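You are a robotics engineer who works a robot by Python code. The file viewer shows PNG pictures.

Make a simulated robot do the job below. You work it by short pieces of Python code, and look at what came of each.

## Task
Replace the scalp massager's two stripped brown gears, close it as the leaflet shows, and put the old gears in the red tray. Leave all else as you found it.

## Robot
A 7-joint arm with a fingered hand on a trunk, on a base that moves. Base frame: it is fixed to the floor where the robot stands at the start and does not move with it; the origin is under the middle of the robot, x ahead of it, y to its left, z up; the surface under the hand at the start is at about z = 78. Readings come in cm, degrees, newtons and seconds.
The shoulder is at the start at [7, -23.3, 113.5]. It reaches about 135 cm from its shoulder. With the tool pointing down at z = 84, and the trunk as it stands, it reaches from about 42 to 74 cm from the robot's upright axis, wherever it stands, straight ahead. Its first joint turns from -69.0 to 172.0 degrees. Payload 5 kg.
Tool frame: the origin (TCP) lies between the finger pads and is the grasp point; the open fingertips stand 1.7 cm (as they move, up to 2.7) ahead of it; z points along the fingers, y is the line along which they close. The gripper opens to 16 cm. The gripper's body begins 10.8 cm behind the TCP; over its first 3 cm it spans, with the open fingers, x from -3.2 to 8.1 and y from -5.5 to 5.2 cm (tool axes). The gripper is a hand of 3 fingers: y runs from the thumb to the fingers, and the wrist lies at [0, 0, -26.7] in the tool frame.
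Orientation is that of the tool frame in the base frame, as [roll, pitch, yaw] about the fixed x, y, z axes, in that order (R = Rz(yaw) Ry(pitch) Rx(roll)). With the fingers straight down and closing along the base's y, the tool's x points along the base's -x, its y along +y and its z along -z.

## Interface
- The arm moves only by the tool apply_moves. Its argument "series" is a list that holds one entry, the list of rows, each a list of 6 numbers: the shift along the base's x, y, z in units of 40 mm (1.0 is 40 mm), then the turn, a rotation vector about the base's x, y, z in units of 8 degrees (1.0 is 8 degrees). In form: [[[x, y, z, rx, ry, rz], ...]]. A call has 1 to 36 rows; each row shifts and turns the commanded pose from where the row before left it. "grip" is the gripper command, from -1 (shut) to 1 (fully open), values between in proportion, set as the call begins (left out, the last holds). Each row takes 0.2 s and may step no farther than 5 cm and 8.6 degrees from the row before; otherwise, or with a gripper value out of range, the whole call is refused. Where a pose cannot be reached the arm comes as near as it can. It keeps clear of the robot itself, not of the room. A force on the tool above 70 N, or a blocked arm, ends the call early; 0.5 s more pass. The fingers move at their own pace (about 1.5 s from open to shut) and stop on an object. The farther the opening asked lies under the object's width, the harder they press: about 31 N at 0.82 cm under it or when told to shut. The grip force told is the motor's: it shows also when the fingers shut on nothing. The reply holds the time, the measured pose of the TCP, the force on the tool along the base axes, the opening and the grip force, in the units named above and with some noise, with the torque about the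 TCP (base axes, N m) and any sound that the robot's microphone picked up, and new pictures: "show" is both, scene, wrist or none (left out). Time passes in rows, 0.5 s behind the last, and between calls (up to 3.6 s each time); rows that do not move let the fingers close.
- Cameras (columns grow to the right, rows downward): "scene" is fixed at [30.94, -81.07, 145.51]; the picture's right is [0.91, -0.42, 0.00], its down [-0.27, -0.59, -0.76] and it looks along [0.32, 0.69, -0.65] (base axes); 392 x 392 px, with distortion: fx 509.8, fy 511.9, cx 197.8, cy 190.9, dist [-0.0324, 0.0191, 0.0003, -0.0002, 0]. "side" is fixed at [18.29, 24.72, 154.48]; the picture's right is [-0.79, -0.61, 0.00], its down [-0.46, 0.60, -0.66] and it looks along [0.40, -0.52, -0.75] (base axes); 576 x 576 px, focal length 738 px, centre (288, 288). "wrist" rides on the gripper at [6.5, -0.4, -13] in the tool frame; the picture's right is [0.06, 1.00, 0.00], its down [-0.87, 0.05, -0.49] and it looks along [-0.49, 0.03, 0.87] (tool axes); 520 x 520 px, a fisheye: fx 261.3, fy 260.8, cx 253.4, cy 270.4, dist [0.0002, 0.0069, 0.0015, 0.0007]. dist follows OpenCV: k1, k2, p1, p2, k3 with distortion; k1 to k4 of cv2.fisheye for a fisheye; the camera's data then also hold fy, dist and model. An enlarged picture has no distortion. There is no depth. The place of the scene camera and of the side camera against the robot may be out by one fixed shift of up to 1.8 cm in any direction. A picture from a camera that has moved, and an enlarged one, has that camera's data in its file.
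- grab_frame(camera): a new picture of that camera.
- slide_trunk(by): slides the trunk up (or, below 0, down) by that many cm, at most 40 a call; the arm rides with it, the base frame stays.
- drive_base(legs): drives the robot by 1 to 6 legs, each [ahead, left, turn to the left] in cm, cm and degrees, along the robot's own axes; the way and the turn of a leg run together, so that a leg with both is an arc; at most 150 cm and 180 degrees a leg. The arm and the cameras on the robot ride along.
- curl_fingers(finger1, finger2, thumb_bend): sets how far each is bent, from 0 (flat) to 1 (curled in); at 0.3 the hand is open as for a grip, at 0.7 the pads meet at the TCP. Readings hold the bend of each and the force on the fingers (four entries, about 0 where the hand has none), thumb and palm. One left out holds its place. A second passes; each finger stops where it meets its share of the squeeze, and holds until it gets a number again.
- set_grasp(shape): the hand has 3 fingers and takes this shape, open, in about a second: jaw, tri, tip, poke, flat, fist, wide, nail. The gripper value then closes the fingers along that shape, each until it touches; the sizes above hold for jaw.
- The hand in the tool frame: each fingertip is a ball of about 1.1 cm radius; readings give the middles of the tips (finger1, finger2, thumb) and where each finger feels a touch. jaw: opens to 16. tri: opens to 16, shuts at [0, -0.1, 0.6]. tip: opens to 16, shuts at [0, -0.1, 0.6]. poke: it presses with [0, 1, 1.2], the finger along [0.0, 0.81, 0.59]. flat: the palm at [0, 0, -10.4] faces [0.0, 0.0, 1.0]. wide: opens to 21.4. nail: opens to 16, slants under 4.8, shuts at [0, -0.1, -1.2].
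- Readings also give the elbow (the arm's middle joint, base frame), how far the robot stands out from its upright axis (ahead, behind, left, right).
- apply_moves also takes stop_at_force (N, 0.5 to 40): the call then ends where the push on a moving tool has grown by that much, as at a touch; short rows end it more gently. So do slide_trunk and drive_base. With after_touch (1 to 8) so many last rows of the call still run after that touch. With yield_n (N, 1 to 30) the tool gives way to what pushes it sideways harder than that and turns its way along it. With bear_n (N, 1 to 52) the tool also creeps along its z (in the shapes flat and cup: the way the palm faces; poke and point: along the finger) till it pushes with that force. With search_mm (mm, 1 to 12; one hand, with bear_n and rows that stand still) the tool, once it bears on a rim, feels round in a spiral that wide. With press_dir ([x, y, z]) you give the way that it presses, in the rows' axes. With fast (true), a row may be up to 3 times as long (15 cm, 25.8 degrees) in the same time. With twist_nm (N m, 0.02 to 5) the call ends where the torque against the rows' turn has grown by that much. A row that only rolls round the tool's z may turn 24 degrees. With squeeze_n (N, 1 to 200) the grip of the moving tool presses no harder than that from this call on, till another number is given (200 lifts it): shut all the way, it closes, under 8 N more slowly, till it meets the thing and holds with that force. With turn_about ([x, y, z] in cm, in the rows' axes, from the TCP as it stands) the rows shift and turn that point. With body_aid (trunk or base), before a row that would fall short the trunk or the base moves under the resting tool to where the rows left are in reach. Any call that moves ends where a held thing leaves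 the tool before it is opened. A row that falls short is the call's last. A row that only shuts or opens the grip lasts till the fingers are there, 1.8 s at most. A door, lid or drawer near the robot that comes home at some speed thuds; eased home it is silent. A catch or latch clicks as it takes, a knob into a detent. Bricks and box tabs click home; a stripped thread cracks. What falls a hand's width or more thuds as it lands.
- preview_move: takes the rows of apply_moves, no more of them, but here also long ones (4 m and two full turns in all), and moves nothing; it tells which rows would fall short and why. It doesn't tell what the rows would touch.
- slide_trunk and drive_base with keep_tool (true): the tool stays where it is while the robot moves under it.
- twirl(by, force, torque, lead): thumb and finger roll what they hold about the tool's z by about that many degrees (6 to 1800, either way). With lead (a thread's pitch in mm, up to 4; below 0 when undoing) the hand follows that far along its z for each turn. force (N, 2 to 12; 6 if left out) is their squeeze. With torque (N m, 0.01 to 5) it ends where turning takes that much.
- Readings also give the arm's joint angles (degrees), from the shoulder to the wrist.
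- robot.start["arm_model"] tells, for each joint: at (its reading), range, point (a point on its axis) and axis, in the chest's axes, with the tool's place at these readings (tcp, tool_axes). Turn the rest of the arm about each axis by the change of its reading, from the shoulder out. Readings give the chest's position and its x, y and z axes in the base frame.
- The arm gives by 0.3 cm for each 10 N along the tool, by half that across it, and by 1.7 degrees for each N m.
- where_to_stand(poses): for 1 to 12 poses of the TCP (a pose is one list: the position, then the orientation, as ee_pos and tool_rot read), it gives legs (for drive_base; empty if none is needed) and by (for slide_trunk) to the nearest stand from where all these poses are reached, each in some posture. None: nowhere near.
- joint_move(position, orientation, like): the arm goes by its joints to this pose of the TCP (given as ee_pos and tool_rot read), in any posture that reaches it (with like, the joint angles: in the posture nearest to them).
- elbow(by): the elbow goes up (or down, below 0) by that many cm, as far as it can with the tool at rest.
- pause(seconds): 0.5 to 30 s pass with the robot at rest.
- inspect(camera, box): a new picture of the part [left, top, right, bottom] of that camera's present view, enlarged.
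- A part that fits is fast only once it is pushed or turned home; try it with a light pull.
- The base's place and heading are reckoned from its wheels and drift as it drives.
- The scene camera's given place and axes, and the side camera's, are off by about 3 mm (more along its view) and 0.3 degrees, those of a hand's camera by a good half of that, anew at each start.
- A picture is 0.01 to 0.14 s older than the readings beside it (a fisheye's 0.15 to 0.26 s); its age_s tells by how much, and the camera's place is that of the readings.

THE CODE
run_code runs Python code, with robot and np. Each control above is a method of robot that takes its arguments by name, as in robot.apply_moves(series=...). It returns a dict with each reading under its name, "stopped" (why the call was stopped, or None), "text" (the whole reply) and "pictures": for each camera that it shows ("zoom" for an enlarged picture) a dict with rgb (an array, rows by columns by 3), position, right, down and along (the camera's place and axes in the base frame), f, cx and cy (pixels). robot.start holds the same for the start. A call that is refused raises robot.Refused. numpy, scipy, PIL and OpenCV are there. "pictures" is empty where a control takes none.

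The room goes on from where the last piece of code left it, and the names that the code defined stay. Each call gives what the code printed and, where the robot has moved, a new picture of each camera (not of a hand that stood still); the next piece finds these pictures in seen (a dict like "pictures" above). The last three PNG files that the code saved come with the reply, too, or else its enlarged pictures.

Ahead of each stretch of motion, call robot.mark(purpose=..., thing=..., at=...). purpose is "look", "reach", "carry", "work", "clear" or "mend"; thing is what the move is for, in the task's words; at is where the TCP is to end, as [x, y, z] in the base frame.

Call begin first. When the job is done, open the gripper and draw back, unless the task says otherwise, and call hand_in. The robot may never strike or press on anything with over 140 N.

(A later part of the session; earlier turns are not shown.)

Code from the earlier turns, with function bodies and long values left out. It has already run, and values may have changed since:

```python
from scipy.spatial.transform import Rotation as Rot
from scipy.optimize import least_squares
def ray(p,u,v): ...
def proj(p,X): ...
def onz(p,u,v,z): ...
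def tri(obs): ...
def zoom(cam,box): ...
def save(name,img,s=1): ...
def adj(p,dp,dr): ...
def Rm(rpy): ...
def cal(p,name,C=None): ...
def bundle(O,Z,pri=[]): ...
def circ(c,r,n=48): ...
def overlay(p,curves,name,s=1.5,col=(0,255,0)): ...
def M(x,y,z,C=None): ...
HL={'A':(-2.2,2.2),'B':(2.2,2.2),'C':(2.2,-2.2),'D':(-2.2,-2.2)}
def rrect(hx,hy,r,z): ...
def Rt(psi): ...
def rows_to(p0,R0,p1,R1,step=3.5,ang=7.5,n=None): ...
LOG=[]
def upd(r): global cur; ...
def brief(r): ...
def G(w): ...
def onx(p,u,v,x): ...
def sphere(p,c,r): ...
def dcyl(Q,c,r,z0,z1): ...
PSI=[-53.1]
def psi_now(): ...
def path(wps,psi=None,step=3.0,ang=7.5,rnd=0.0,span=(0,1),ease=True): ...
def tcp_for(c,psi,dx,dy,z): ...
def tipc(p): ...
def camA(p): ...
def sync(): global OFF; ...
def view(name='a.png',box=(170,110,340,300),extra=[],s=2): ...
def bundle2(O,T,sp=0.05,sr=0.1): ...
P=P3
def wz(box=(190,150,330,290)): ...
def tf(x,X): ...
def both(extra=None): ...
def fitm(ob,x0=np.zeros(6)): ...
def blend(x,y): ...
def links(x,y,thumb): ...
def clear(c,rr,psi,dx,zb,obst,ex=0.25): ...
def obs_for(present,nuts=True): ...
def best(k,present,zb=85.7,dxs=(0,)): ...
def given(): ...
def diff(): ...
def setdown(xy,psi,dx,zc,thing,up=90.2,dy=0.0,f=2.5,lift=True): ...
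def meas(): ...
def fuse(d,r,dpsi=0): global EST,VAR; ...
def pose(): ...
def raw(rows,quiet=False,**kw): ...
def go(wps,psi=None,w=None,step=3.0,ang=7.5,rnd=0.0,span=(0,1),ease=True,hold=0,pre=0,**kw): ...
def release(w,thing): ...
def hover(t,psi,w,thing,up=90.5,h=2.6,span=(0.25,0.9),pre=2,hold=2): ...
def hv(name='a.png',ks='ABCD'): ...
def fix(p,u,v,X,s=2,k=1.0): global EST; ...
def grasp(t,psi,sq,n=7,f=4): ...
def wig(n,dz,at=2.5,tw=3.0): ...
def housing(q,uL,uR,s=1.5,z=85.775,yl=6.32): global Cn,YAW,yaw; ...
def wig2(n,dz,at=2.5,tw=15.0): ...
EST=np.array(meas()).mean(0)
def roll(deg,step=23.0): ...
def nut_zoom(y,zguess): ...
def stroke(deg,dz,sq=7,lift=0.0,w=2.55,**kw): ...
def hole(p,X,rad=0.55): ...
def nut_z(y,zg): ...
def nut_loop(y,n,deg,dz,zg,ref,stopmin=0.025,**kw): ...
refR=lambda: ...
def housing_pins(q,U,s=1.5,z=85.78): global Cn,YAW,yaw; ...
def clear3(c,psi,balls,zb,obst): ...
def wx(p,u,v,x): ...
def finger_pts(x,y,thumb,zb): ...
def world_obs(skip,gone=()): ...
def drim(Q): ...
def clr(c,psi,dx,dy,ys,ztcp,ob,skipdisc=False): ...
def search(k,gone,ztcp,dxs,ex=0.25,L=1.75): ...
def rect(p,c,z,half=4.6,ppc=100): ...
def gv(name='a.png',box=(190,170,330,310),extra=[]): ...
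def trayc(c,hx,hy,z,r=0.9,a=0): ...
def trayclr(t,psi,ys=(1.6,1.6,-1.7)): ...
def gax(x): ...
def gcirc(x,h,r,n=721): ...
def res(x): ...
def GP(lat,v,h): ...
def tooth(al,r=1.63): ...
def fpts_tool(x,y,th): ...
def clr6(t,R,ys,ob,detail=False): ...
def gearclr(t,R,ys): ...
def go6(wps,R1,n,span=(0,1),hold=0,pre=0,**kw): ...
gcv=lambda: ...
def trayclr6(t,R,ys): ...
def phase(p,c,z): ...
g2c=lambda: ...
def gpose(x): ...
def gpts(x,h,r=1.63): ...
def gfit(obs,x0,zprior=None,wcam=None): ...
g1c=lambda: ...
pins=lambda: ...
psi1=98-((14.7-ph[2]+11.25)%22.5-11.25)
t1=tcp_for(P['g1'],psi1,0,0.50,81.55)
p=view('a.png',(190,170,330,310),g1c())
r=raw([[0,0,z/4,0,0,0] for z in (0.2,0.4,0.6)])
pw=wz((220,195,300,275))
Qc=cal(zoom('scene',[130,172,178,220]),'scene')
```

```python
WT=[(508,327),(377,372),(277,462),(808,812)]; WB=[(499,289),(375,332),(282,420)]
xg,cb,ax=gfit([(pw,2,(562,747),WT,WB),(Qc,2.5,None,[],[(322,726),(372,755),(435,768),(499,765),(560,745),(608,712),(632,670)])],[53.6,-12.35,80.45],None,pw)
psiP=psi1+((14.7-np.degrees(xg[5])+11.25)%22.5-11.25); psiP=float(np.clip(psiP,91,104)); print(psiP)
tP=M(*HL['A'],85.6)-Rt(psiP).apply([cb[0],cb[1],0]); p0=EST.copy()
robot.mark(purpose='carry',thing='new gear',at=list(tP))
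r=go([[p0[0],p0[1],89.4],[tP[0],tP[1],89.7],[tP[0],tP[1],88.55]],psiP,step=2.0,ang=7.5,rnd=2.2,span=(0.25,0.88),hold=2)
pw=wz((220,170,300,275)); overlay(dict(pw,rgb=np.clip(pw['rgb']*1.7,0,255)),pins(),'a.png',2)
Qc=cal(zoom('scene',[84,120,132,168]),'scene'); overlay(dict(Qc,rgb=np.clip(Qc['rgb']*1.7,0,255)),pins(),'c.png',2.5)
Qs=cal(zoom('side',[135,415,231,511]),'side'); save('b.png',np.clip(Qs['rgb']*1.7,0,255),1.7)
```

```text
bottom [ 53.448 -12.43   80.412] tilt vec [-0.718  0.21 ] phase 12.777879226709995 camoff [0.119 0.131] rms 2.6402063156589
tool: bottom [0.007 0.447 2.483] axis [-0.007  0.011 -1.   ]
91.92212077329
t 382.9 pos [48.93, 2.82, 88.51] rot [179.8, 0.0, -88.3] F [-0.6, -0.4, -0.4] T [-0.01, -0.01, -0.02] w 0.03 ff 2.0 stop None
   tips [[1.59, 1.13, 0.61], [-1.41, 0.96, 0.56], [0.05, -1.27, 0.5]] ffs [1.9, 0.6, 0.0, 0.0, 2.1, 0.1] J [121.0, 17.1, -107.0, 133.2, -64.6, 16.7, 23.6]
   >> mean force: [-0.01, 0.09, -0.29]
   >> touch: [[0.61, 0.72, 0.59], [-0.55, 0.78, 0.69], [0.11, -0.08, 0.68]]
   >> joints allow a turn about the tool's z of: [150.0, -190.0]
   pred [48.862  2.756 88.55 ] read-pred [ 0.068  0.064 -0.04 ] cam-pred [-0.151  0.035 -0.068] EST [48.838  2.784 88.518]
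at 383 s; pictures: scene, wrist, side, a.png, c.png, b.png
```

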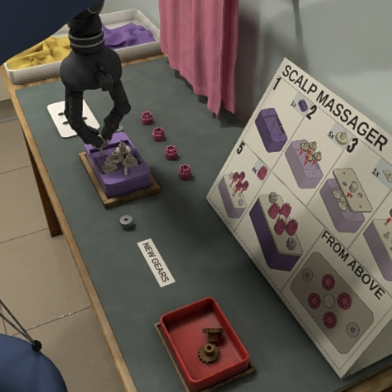

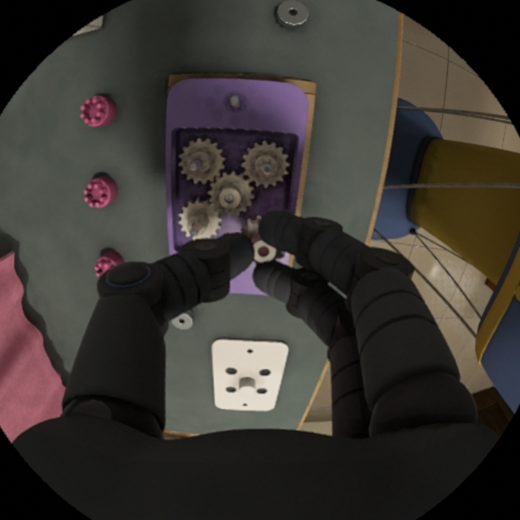

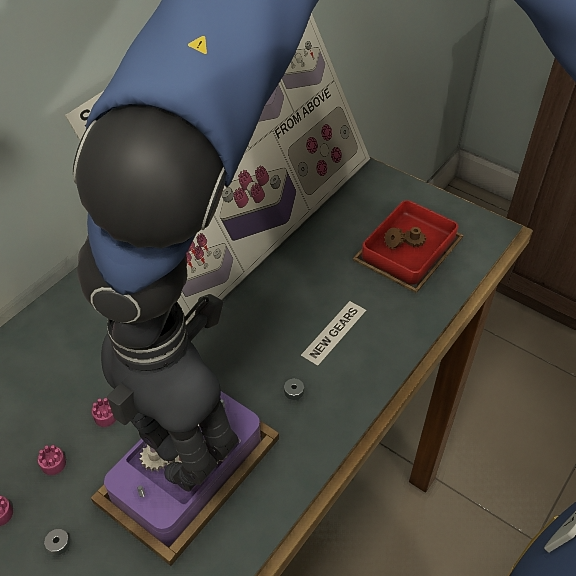

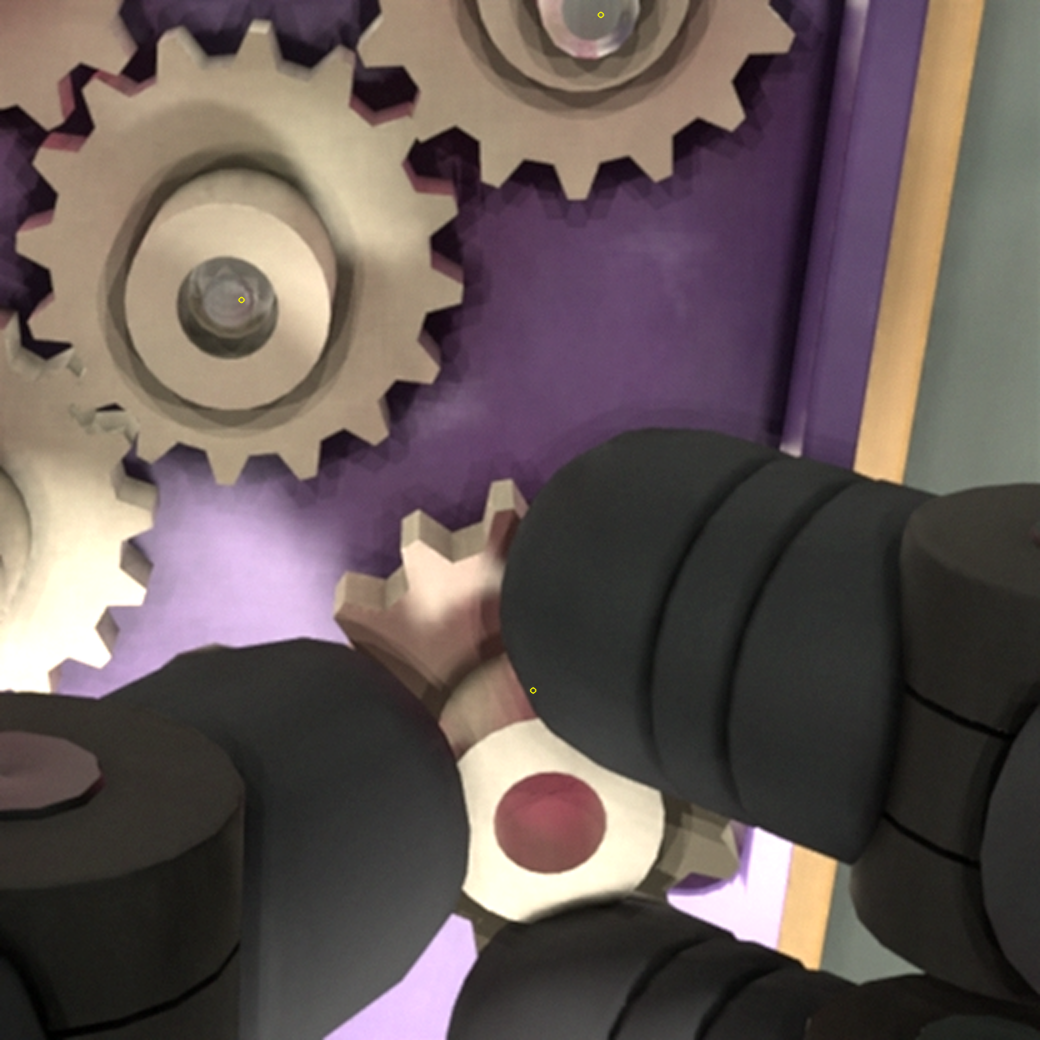

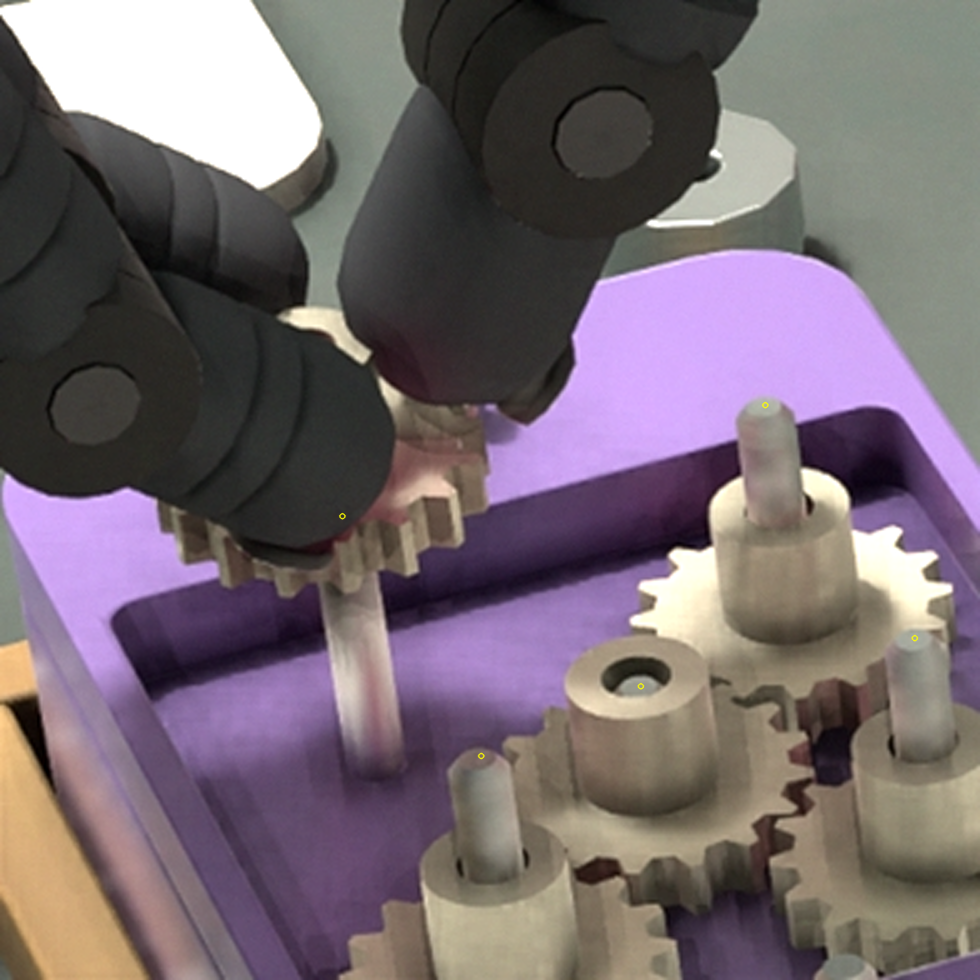

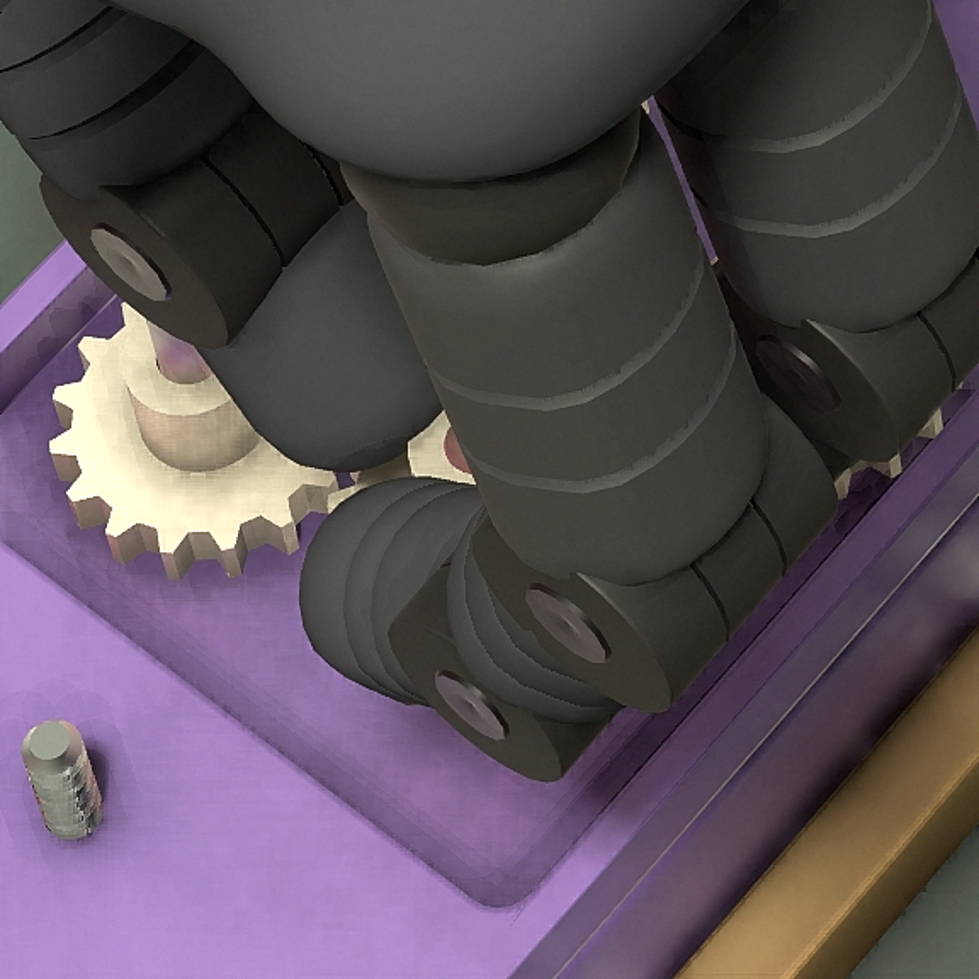

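```python
fix(pw,230,300,M(0,0,84.45)); pw=wz((220,170,300,275))
xg,cb,ax=gfit([(pw,2,(550,822),[(412,545),(339,612),(735,870)],[(502,481),(411,514),(342,579)]),(Qc,2.5,None,[],[(184,564),(228,587),(287,596),(350,591),(410,575),(455,543),(482,505)])],[48.35,2.75,86.05],None,pw)
eA=xg[:3]-M(*HL['A'],85.78); print('error vs pin (fixed cam)',eA,'wrist',eA+np.r_[xg[6:8],0])
```

```text
fix [-0.08  -0.007  0.   ]
bottom [48.257  2.749 86.011] tilt vec [-0.483  0.46 ] phase 15.026313192411777 camoff [0.037 0.018] rms 1.7705575812053143
tool: bottom [-0.004  0.455  2.509] axis [-0.008  0.012 -1.   ]
error vs pin (fixed cam) [-0.158  0.015  0.231] wrist [-0.121  0.033  0.231]
at 383 s; pictures: 591_zoom.png
```

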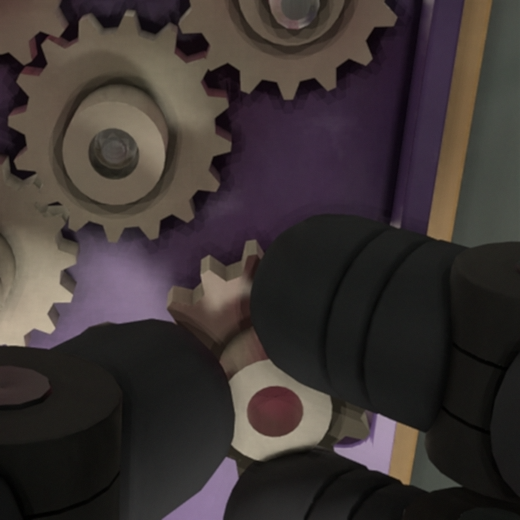

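```python
r=raw([[0.095/4,-0.025/4,-0.03/4,0,0,0],[0]*6]+[[0,0,-0.17/4,0,0,0]]*4+[[0,0,-0.3/4,0,0,0]]*2,stop_at_force=1.6)
pw=wz((220,170,300,275)); overlay(dict(pw,rgb=np.clip(pw['rgb']*1.7,0,255)),pins(),'a.png',2)
Qc=cal(zoom('scene',[84,120,132,168]),'scene'); overlay(dict(Qc,rgb=np.clip(Qc['rgb']*1.7,0,255)),pins(),'c.png',2.5)
```

```text
t 384.8 pos [49.19, 2.61, 87.25] rot [-179.9, -0.1, -88.2] F [-0.5, 0.8, 0.9] T [0.01, 0.0, -0.04] w 0.02 ff 2.0 stop None
   tips [[1.59, 1.13, 0.61], [-1.41, 0.96, 0.56], [0.05, -1.27, 0.5]] ffs [1.6, 1.7, 0.1, 0.1, 1.7, 0.1] J [120.0, 16.9, -107.7, 133.3, -64.6, 15.0, 23.5]
   >> touch: [[0.63, 0.61, 0.67], [-0.75, 0.77, 1.1], [0.07, -0.13, 0.69]]
   >> joints allow a turn about the tool's z of: [150.0, -190.0]
   pred [48.853  2.752 87.208] read-pred [ 0.337 -0.142  0.042] cam-pred [ 0.085 -0.143  0.13 ] EST [48.902  2.719 87.244]
at 385 s; pictures: scene, wrist, side, a.png, c.png
```

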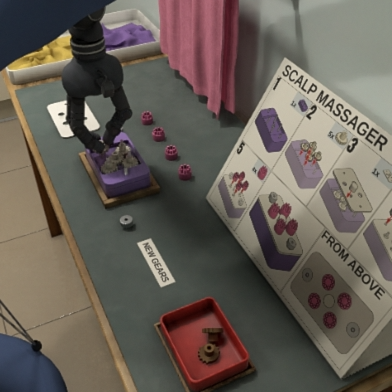

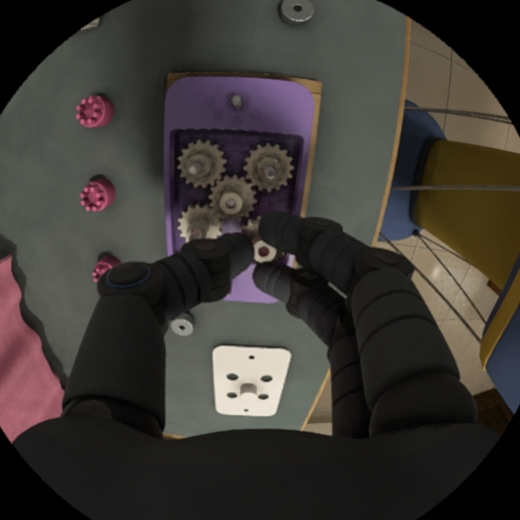

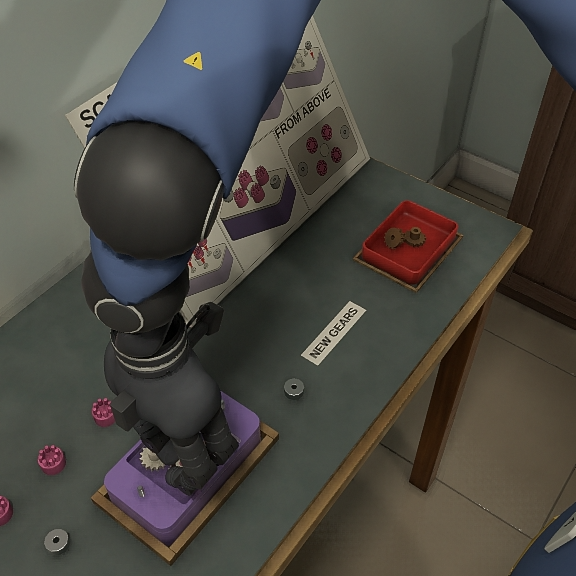

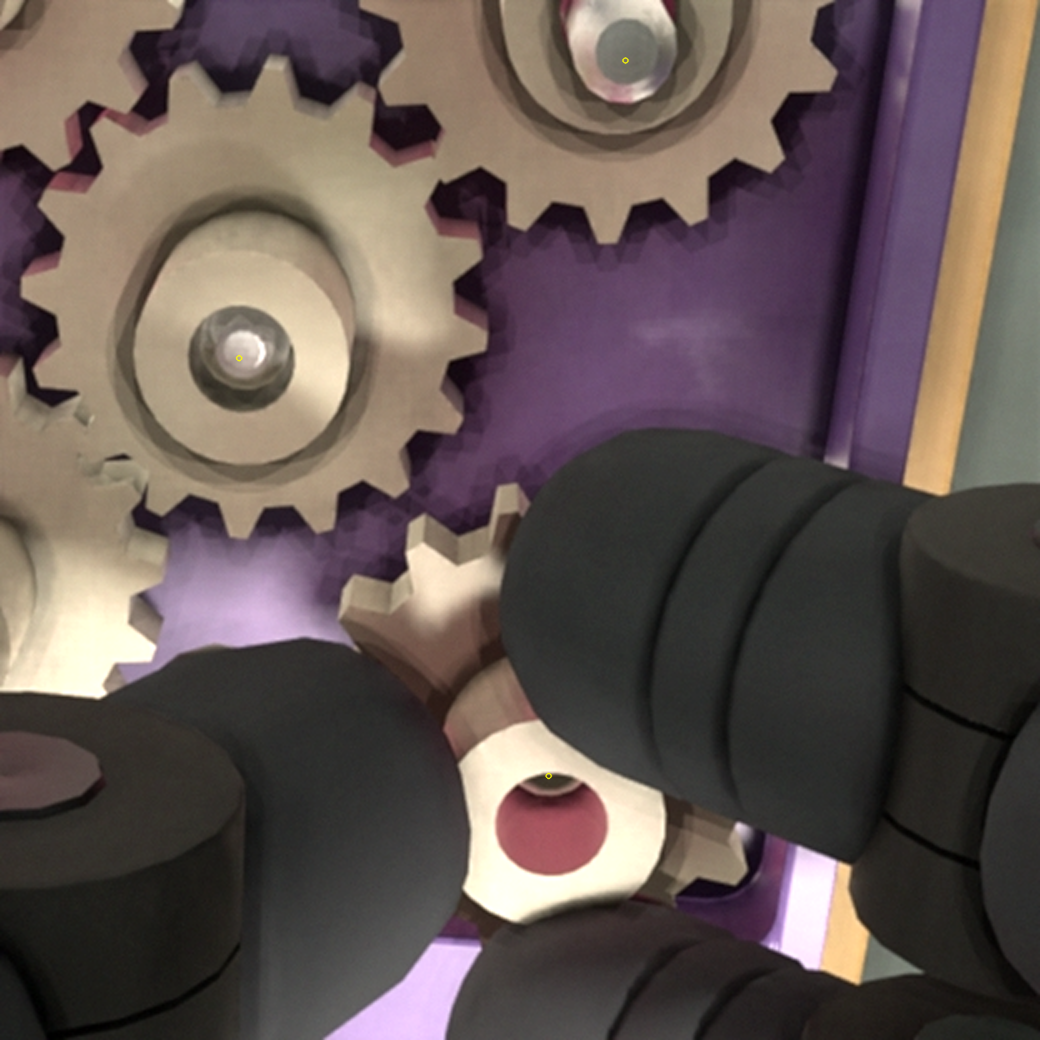

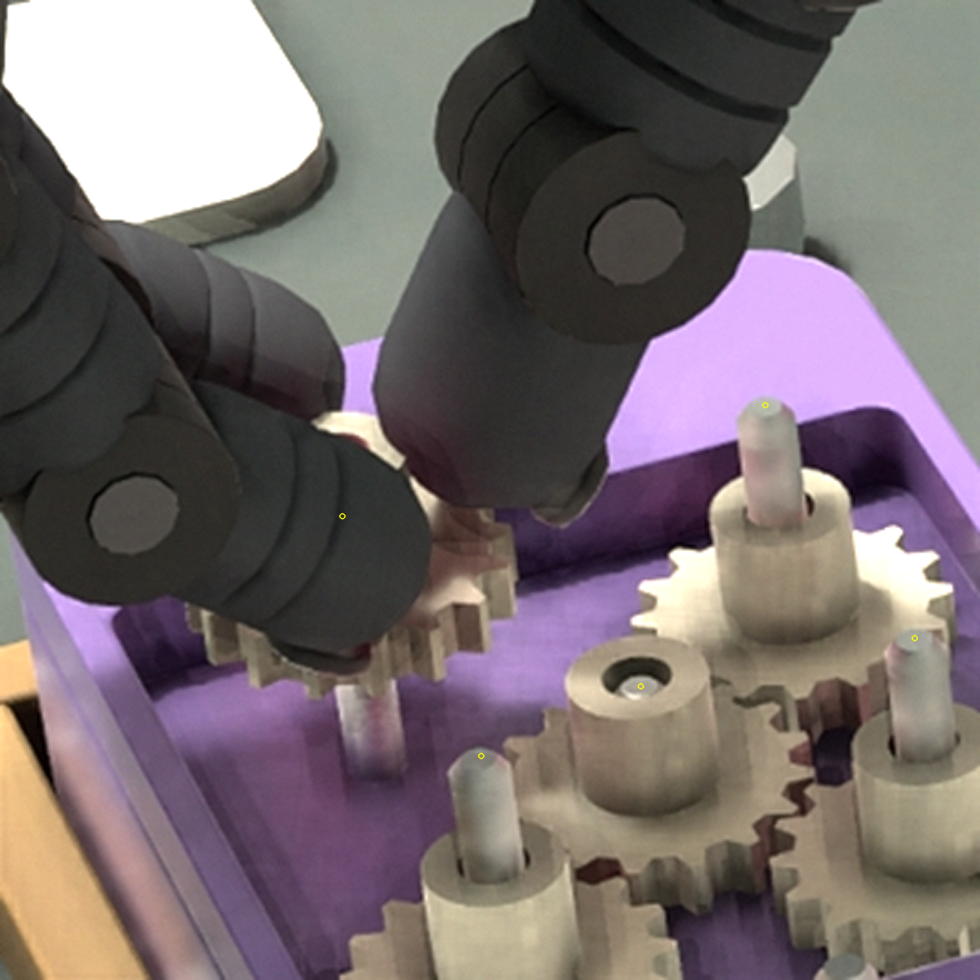

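```python
r=raw([[-0.01/4,0.0,-0.33/4,0,0,0]]*5,stop_at_force=2.2)
robot.mark(purpose='clear',thing='new gear',at=[EST[0],EST[1],89])
if EST[2]<86.3:
    r=raw([[0]*6]*3,grip=G(1.0),squeeze_n=200)
pw=wz((220,170,300,275)); overlay(dict(pw,rgb=np.clip(pw['rgb']*1.7,0,255)),pins(),'a.png',2)
Qc=cal(zoom('scene',[84,120,132,168]),'scene'); overlay(dict(Qc,rgb=np.clip(Qc['rgb']*1.7,0,255)),pins(),'c.png',2.5)
```

```text
t 386.1 pos [48.95, 2.8, 85.59] rot [-179.9, -0.1, -88.2] F [-0.5, 0.7, -0.7] T [0.01, 0.05, 0.01] w 0.02 ff 2.5 stop None
   tips [[1.59, 1.13, 0.61], [-1.41, 0.96, 0.56], [0.05, -1.27, 0.5]] ffs [1.6, 1.1, 0.0, 0.0, 2.0, 0.0] J [118.6, 16.5, -108.4, 133.3, -64.5, 13.2, 23.6]
   >> touch: [[0.73, 0.7, 0.74], [-0.63, 0.86, 0.7], [0.1, -0.1, 0.67]]
   >> joints allow a turn about the tool's z of: [150.0, -190.0]
   pred [48.852  2.719 85.594] read-pred [ 0.098  0.081 -0.004] cam-pred [ 0.037 -0.13   0.054] EST [48.87   2.713 85.602]
t 387.3 pos [48.96, 2.77, 85.61] rot [-179.8, -0.1, -88.2] F [0.4, -0.4, 0.1] T [0.02, 0.02, 0.01] w 1.05 ff 0.0 stop None
   tips [[1.43, 1.53, 0.59], [-1.54, 1.61, 0.62], [-0.03, -1.68, 0.54]] ffs [0.1, 0.0, 0.0, 0.0, 0.0, 0.0] J [118.6, 16.5, -108.4, 133.3, -64.5, 13.1, 23.6]
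   >> mean force: [-0.3, 0.32, -0.17]
   >> joints allow a turn about the tool's z of: [150.0, -190.0]
   pred [48.87   2.713 85.602] read-pred [0.09  0.057 0.008] cam-pred [ 0.032 -0.143  0.064] EST [48.885  2.702 85.613]
at 387 s; pictures: scene, wrist, side, a.png, c.png
```

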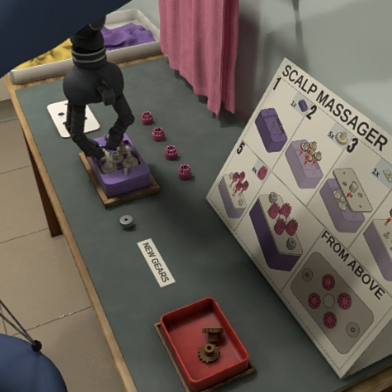

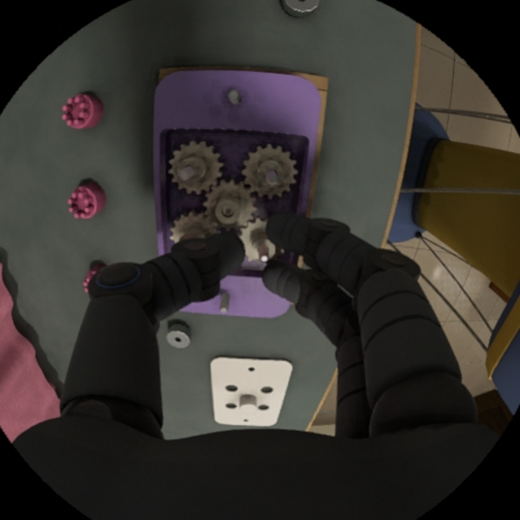

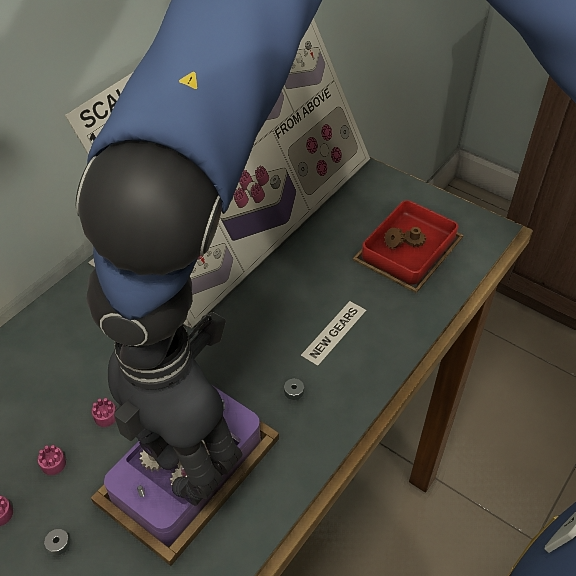

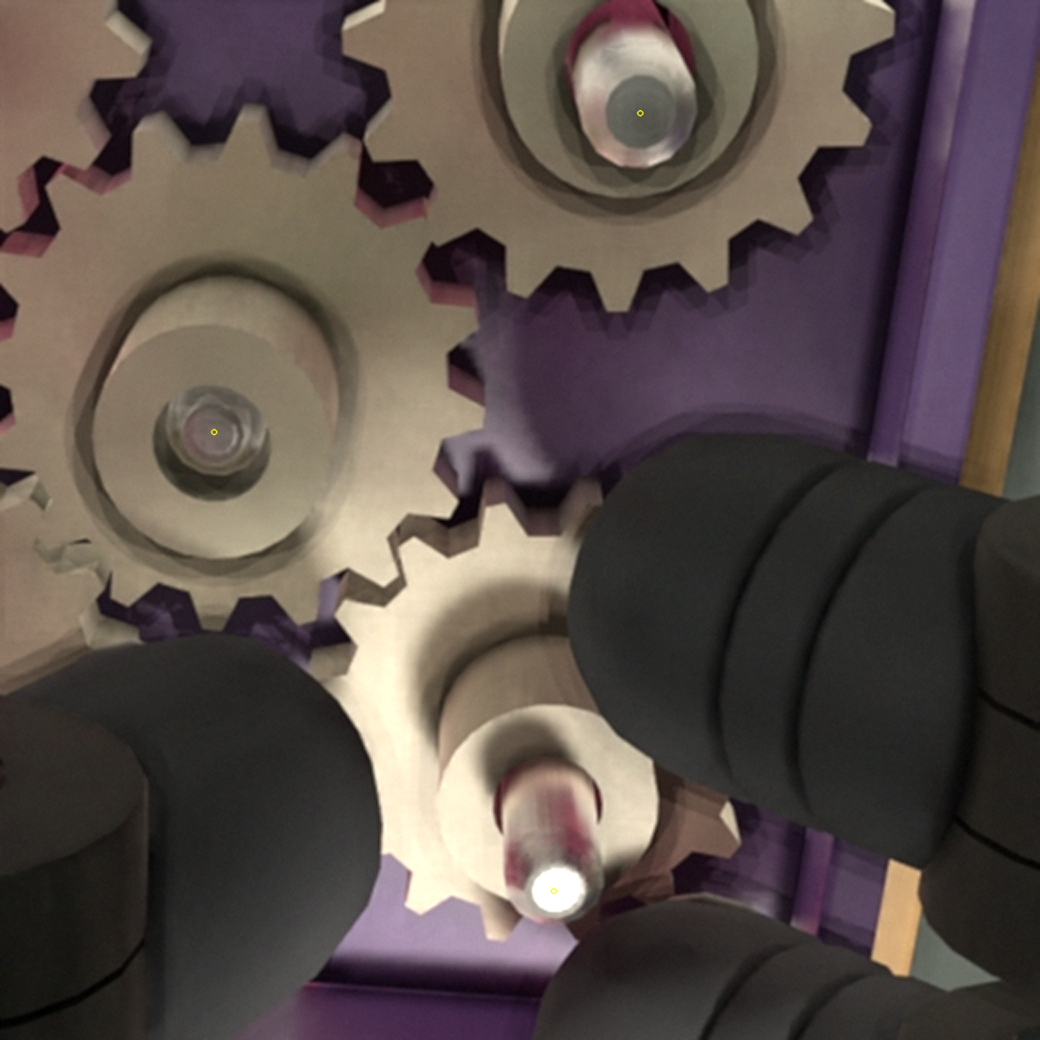

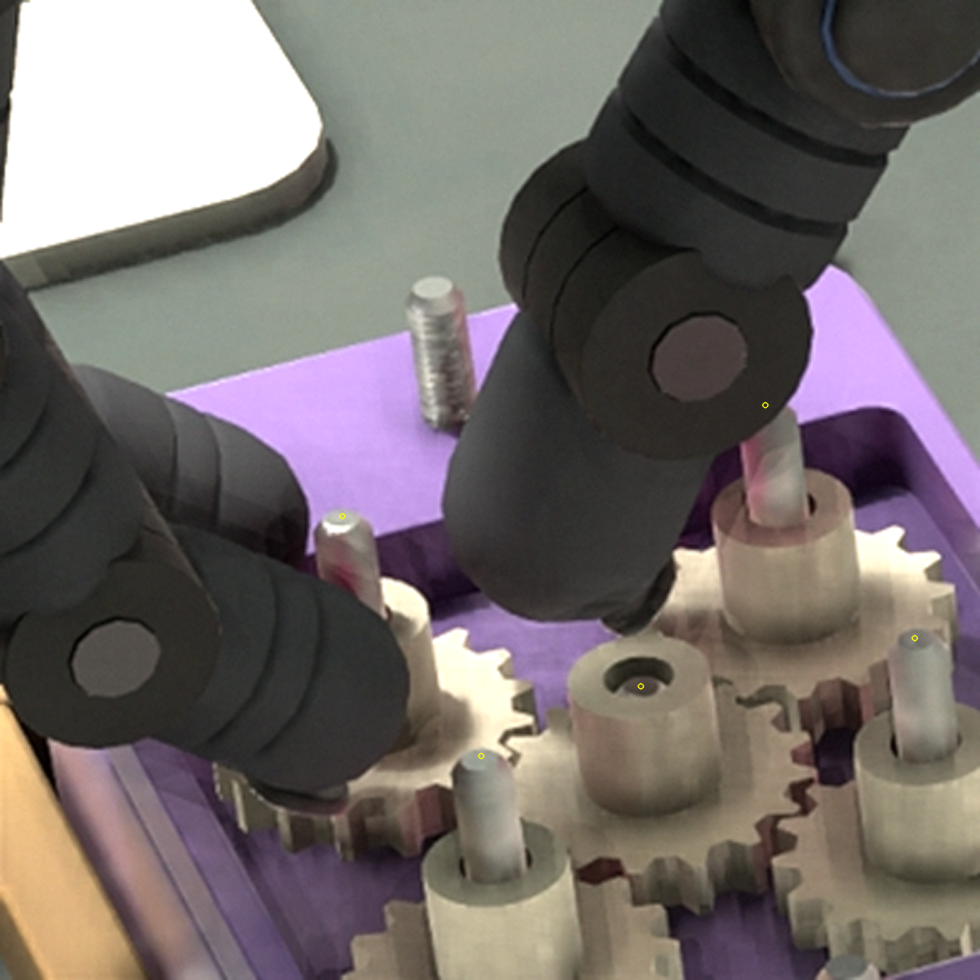

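```python
for L in LOG:
    if 268<L.get('t',0)<292: print(L['t'],L['ee_pos'],L['tool_rot'],L['fingertips'],L['finger forces'],L['bend'],[l for l in L['text'].split('\n') if l.startswith('touch')])
Qc=cal(zoom('scene',[40,84,112,156]),'scene'); save('c.png',Qc['rgb'],2.5)
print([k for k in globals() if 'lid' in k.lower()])
```

```text
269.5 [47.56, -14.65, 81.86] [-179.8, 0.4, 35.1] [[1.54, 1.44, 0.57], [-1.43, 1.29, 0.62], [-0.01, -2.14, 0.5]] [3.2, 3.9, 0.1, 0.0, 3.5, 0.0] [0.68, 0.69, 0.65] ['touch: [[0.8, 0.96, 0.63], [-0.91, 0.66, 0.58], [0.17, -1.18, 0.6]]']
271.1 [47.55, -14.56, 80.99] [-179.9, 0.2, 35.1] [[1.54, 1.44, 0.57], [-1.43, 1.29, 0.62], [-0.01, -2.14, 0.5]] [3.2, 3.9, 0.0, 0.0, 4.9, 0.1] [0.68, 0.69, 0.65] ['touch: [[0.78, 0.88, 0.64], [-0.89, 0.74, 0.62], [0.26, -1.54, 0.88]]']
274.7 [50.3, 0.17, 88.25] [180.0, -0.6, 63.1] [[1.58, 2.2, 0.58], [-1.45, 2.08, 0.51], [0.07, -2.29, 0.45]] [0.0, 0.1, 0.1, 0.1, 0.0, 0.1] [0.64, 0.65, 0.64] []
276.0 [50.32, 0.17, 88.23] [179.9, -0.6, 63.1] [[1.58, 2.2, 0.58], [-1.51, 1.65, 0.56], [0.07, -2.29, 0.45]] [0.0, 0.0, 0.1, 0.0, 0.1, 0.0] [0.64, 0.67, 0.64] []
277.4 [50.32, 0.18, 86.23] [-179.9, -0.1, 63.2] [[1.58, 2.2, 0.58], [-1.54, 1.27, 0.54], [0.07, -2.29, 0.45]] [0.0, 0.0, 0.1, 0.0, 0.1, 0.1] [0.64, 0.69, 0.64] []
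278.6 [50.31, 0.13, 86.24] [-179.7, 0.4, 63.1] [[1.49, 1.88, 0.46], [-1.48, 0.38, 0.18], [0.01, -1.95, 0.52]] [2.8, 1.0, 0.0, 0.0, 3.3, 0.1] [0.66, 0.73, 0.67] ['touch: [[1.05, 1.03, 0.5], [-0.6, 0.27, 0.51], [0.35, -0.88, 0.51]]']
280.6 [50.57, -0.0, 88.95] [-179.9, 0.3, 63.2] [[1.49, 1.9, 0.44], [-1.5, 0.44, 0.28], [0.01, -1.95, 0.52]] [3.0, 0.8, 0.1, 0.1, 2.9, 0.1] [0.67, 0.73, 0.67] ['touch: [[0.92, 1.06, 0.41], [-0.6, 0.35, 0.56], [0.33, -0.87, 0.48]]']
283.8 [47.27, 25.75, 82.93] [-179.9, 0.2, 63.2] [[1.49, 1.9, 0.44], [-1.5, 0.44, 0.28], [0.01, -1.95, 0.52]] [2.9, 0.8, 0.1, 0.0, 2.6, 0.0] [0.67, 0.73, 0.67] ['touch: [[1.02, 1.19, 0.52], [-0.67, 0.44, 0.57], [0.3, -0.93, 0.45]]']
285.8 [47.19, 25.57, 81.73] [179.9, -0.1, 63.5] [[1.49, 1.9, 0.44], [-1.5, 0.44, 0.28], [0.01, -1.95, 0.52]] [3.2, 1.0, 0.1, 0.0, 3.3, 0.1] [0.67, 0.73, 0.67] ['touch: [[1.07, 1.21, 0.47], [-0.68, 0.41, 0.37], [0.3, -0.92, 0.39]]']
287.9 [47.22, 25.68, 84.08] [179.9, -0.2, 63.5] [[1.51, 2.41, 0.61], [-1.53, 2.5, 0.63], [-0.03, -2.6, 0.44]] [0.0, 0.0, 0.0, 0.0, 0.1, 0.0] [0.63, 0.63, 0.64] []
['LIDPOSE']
at 387 s; pictures: c.png
```

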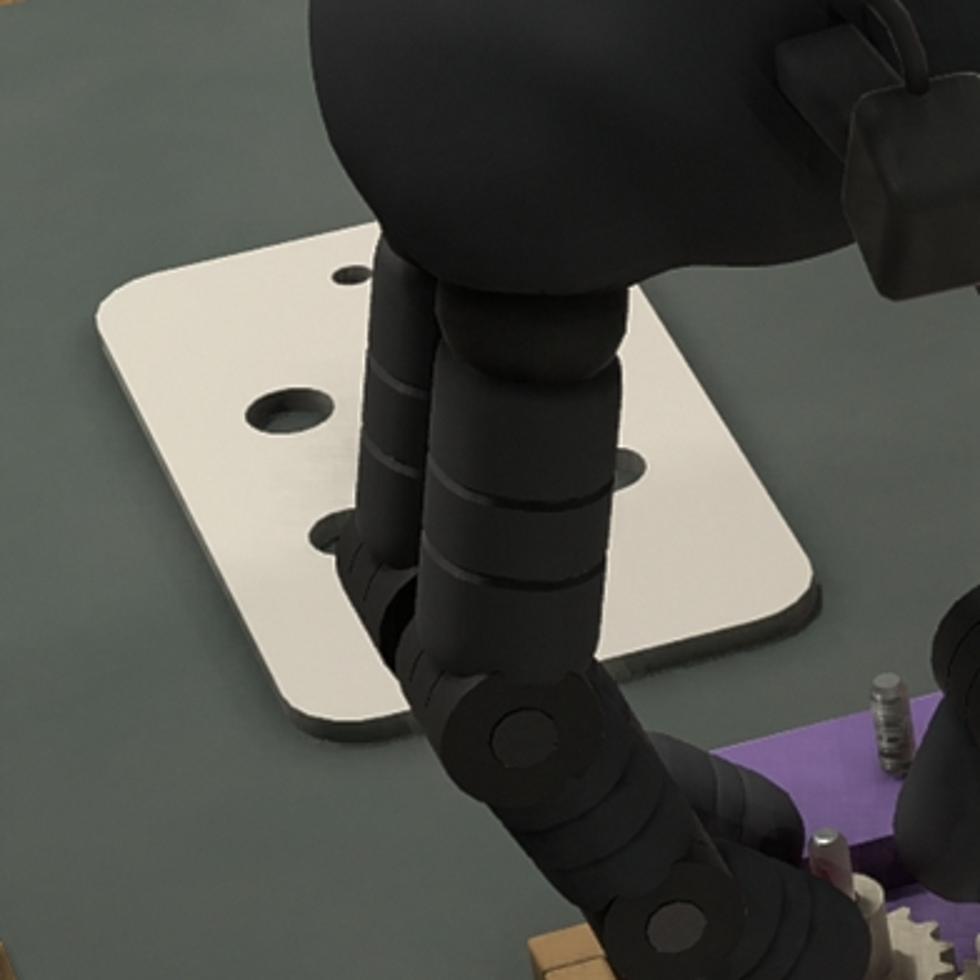

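```python
r=raw([[0,0,z/4,0,0,0] for z in (0.5,0.9,1.2)],quiet=True); print(r['stopped'],EST)
if r['stopped']: r=go([[EST[0],EST[1],88.2]],PSI[0],step=1.2,quiet=True)
psiL=62+1.0; KN=np.array([47.5,26.0,81.22]); tL=tcp_for(KN,psiL,0.5,0.0,81.62); p0=EST.copy()
robot.mark(purpose='reach',thing='lid',at=list(tL))
r=go([p0+[0,0,1.0],[tL[0],tL[1]-2,88.5],tL+[0,0,3.8],tL+[0,0,2.2]],psiL,w=2.25,step=3.0,ang=7.5,rnd=2.0,span=(0.1,0.8),hold=2)
def lidc(c,yw,z):
    Rz=Rot.from_euler('z',yw,degrees=True); L=lambda x,y,dz=0:np.r_[c[:2],z+dz]+Rz.apply([x,y,0])
    return [circ(L(*h),0.76) for h in HL.values()]+[circ(L(0,y),0.33) for y in(-6.33,6.33)]+[circ(L(0,0,1.64),1.08)]
p=view('a.png',(150,130,350,330),lidc(KN,1.0,79.58))
Qc=cal(zoom('scene',[40,84,112,156]),'scene'); overlay(Qc,lidc(KN,1.0,79.58),'b.png',2.5)
q=cal(zoom('side',[120,380,250,510]),'side'); overlay(q,pins(),'c.png',1.5)
```

```text
None [48.891  2.714 88.229]
t 391.1 pos [47.65, 26.58, 83.89] rot [179.7, 0.1, -117.1] F [-0.4, 0.9, -0.7] T [0.03, -0.01, 0.02] w 2.24 ff 0.1 stop None
   tips [[1.44, 2.24, 0.56], [-1.53, 2.08, 0.59], [0.06, -2.31, 0.49]] ffs [0.1, 0.2, 0.0, 0.0, 0.1, 0.1] J [114.9, -7.6, -103.7, 112.7, -64.7, 16.3, 58.1]
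   >> mean force: [0.41, 0.06, -0.49]
   >> joints allow a turn about the tool's z of: [110.0, -230.0]
   pred [47.727 26.446 83.82 ] read-pred [-0.077  0.134  0.07 ] cam-pred [-0.068  0.187  0.054] EST [47.675 26.562 83.865]
at 391 s; pictures: scene, wrist, side, a.png, b.png, c.png
```

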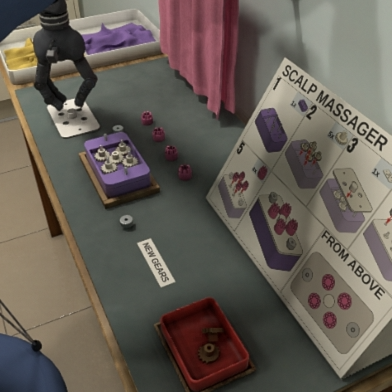

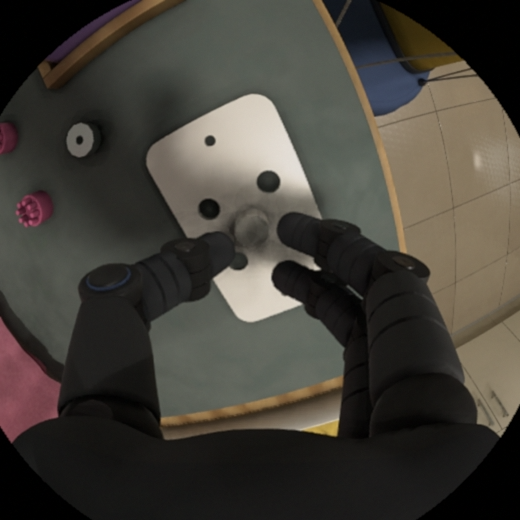

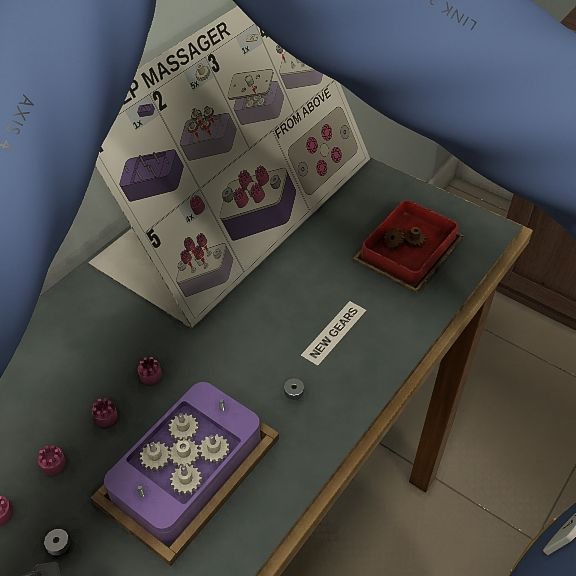

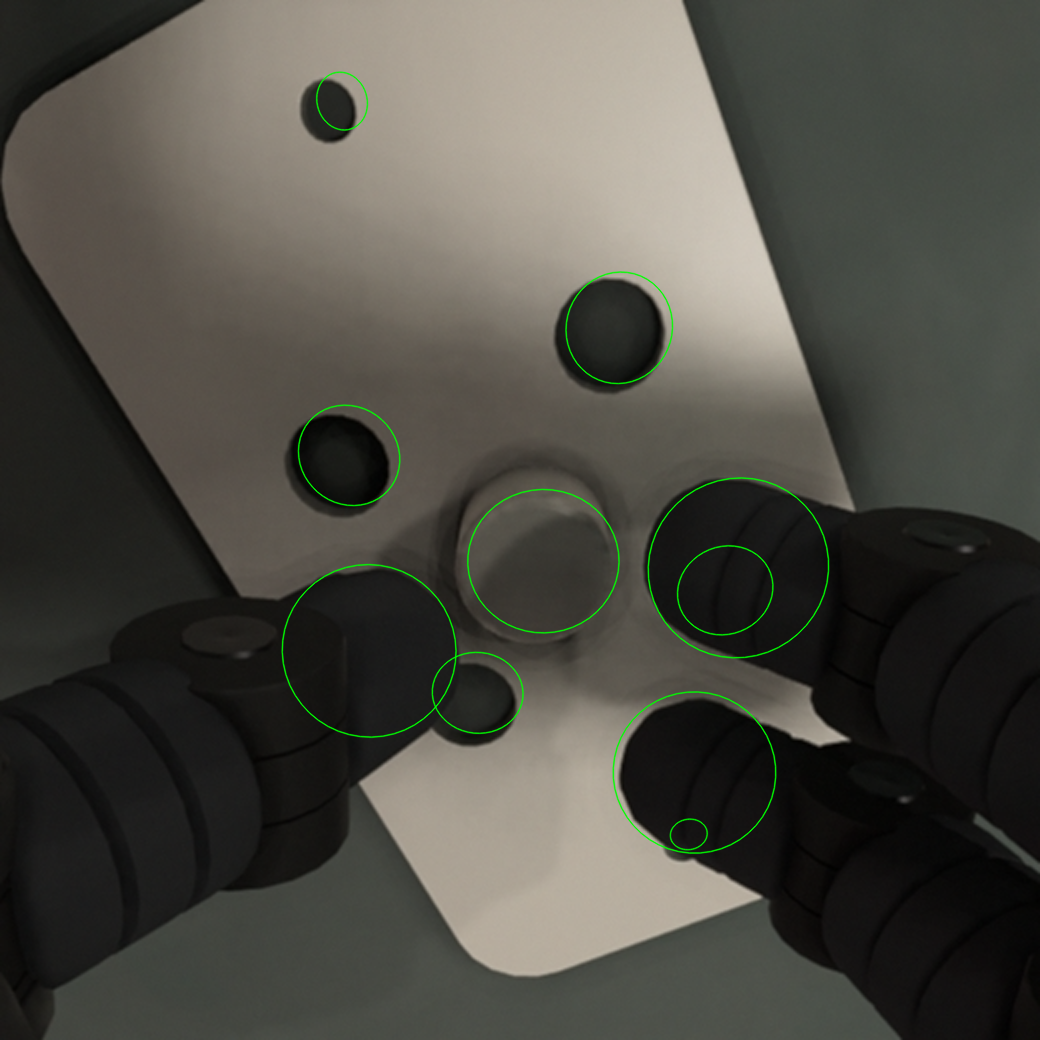

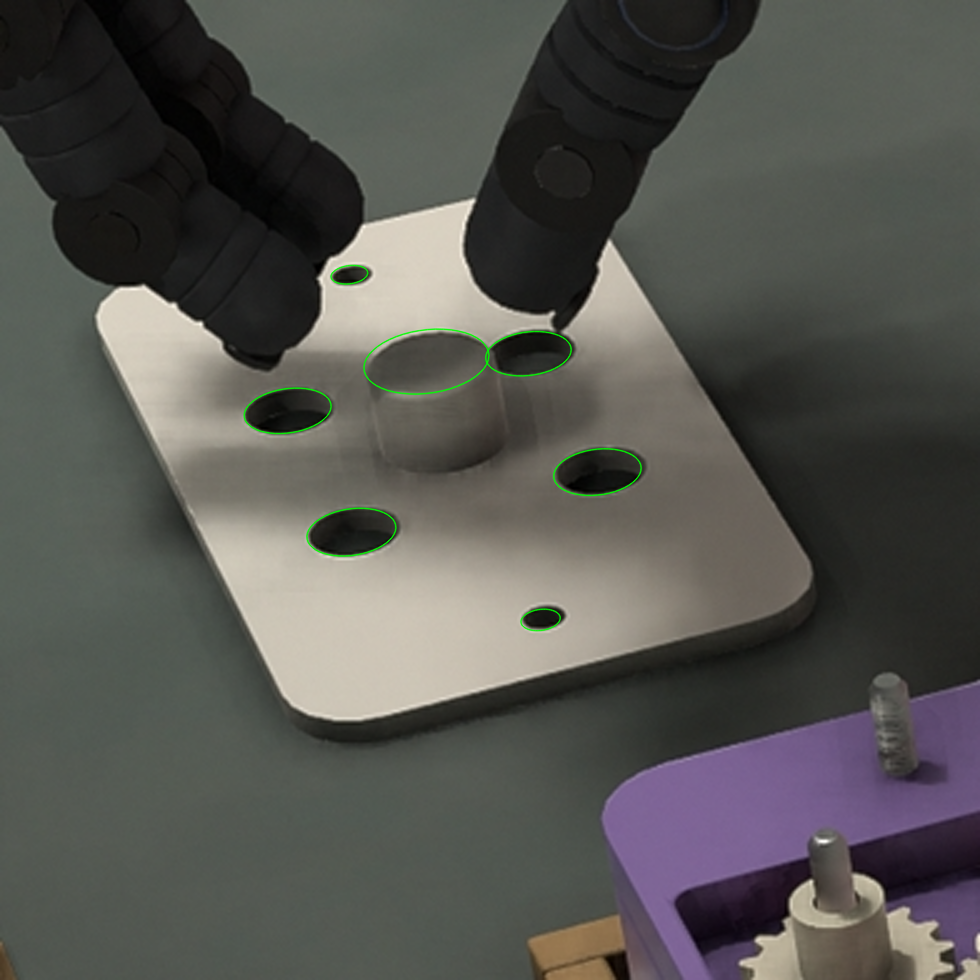

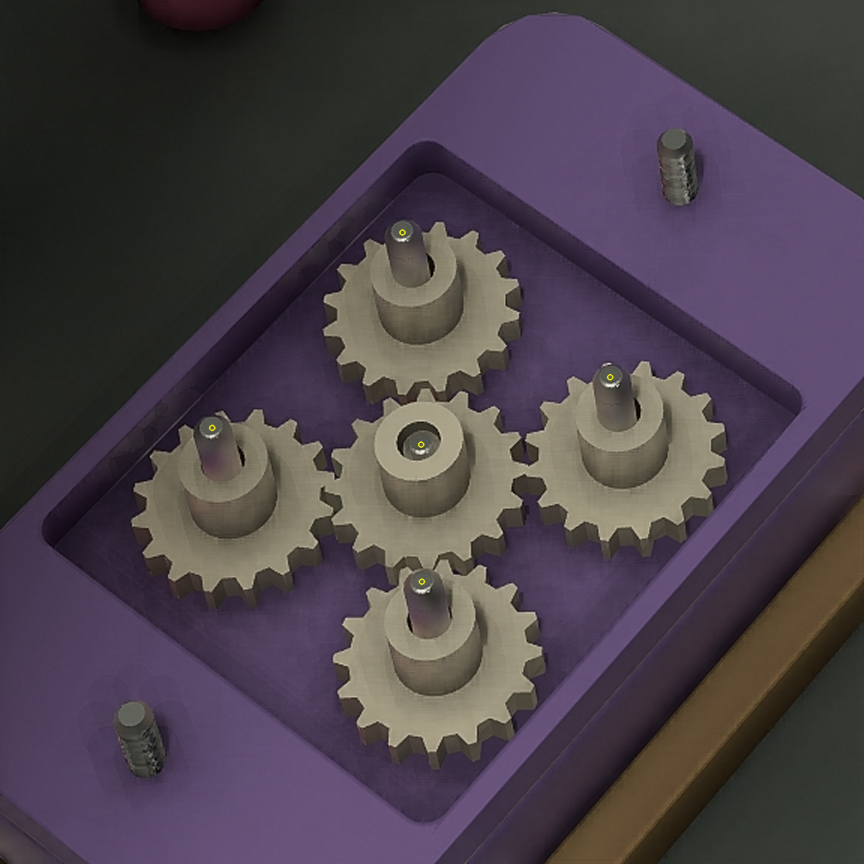

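```python
housing_pins(q,dict(A=(421.5,580),B=(210.5,426),C=(402.5,230.5),D=(610,375.5)))
ST={'L':onz(q,132.5/1.5,716/1.5,85.35),'R':onz(q,674.5/1.5,141/1.5,85.35)}
print(ST,[ST[k]-M(0,y,85.35) for k,y in(('L',6.33),('R',-6.33))])
q4=cal(zoom('side',[136,404,232,500]),'side')
overlay(dict(q4,rgb=np.clip(q4['rgb']*1.6,0,255)),[circ(M(*c,84.57),0.7) for c in list(HL.values())+[(0,0)]],'c.png',2.2)
# lid against the hand, from the wrist picture
U={'R':(328,110),'D':(610,336),'C':(338,465)}; LH=dict(HL,R=(0,-6.33),L=(0,6.33))
X={k:onz(p,u[0]/2,u[1]/2,79.58)[:2] for k,u in U.items()}
def f(x):
    c,sn=np.cos(x[2]),np.sin(x[2]); return np.concatenate([x[:2]+[[c,-sn],[sn,c]]@np.array(LH[k])-X[k] for k in X])
s_=least_squares(f,[47.5,26,0.017]); print(s_.x[:2],np.degrees(s_.x[2]),s_.fun)
pz=wz((185,120,285,220)); overlay(dict(pz,rgb=np.clip(pz['rgb']*1.5,0,255)),lidc(s_.x,np.degrees(s_.x[2]),79.58),'a.png',2)
```

```text
[50.672  0.547  0.   ] 0.7944704200406308 [ 0.007 -0.001 -0.015 -0.012  0.003  0.009  0.006  0.004 -0.008]
{'L': array([50.542,  6.889, 85.35 ]), 'R': array([50.74 , -5.766, 85.35 ])} [array([-0.042,  0.012,  0.   ]), array([-0.02 ,  0.016,  0.   ])]
[47.679 26.031] 1.2853678986866308 [-0.006  0.019  0.034 -0.014 -0.027 -0.005]
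at 391 s; pictures: c.png, a.png
```

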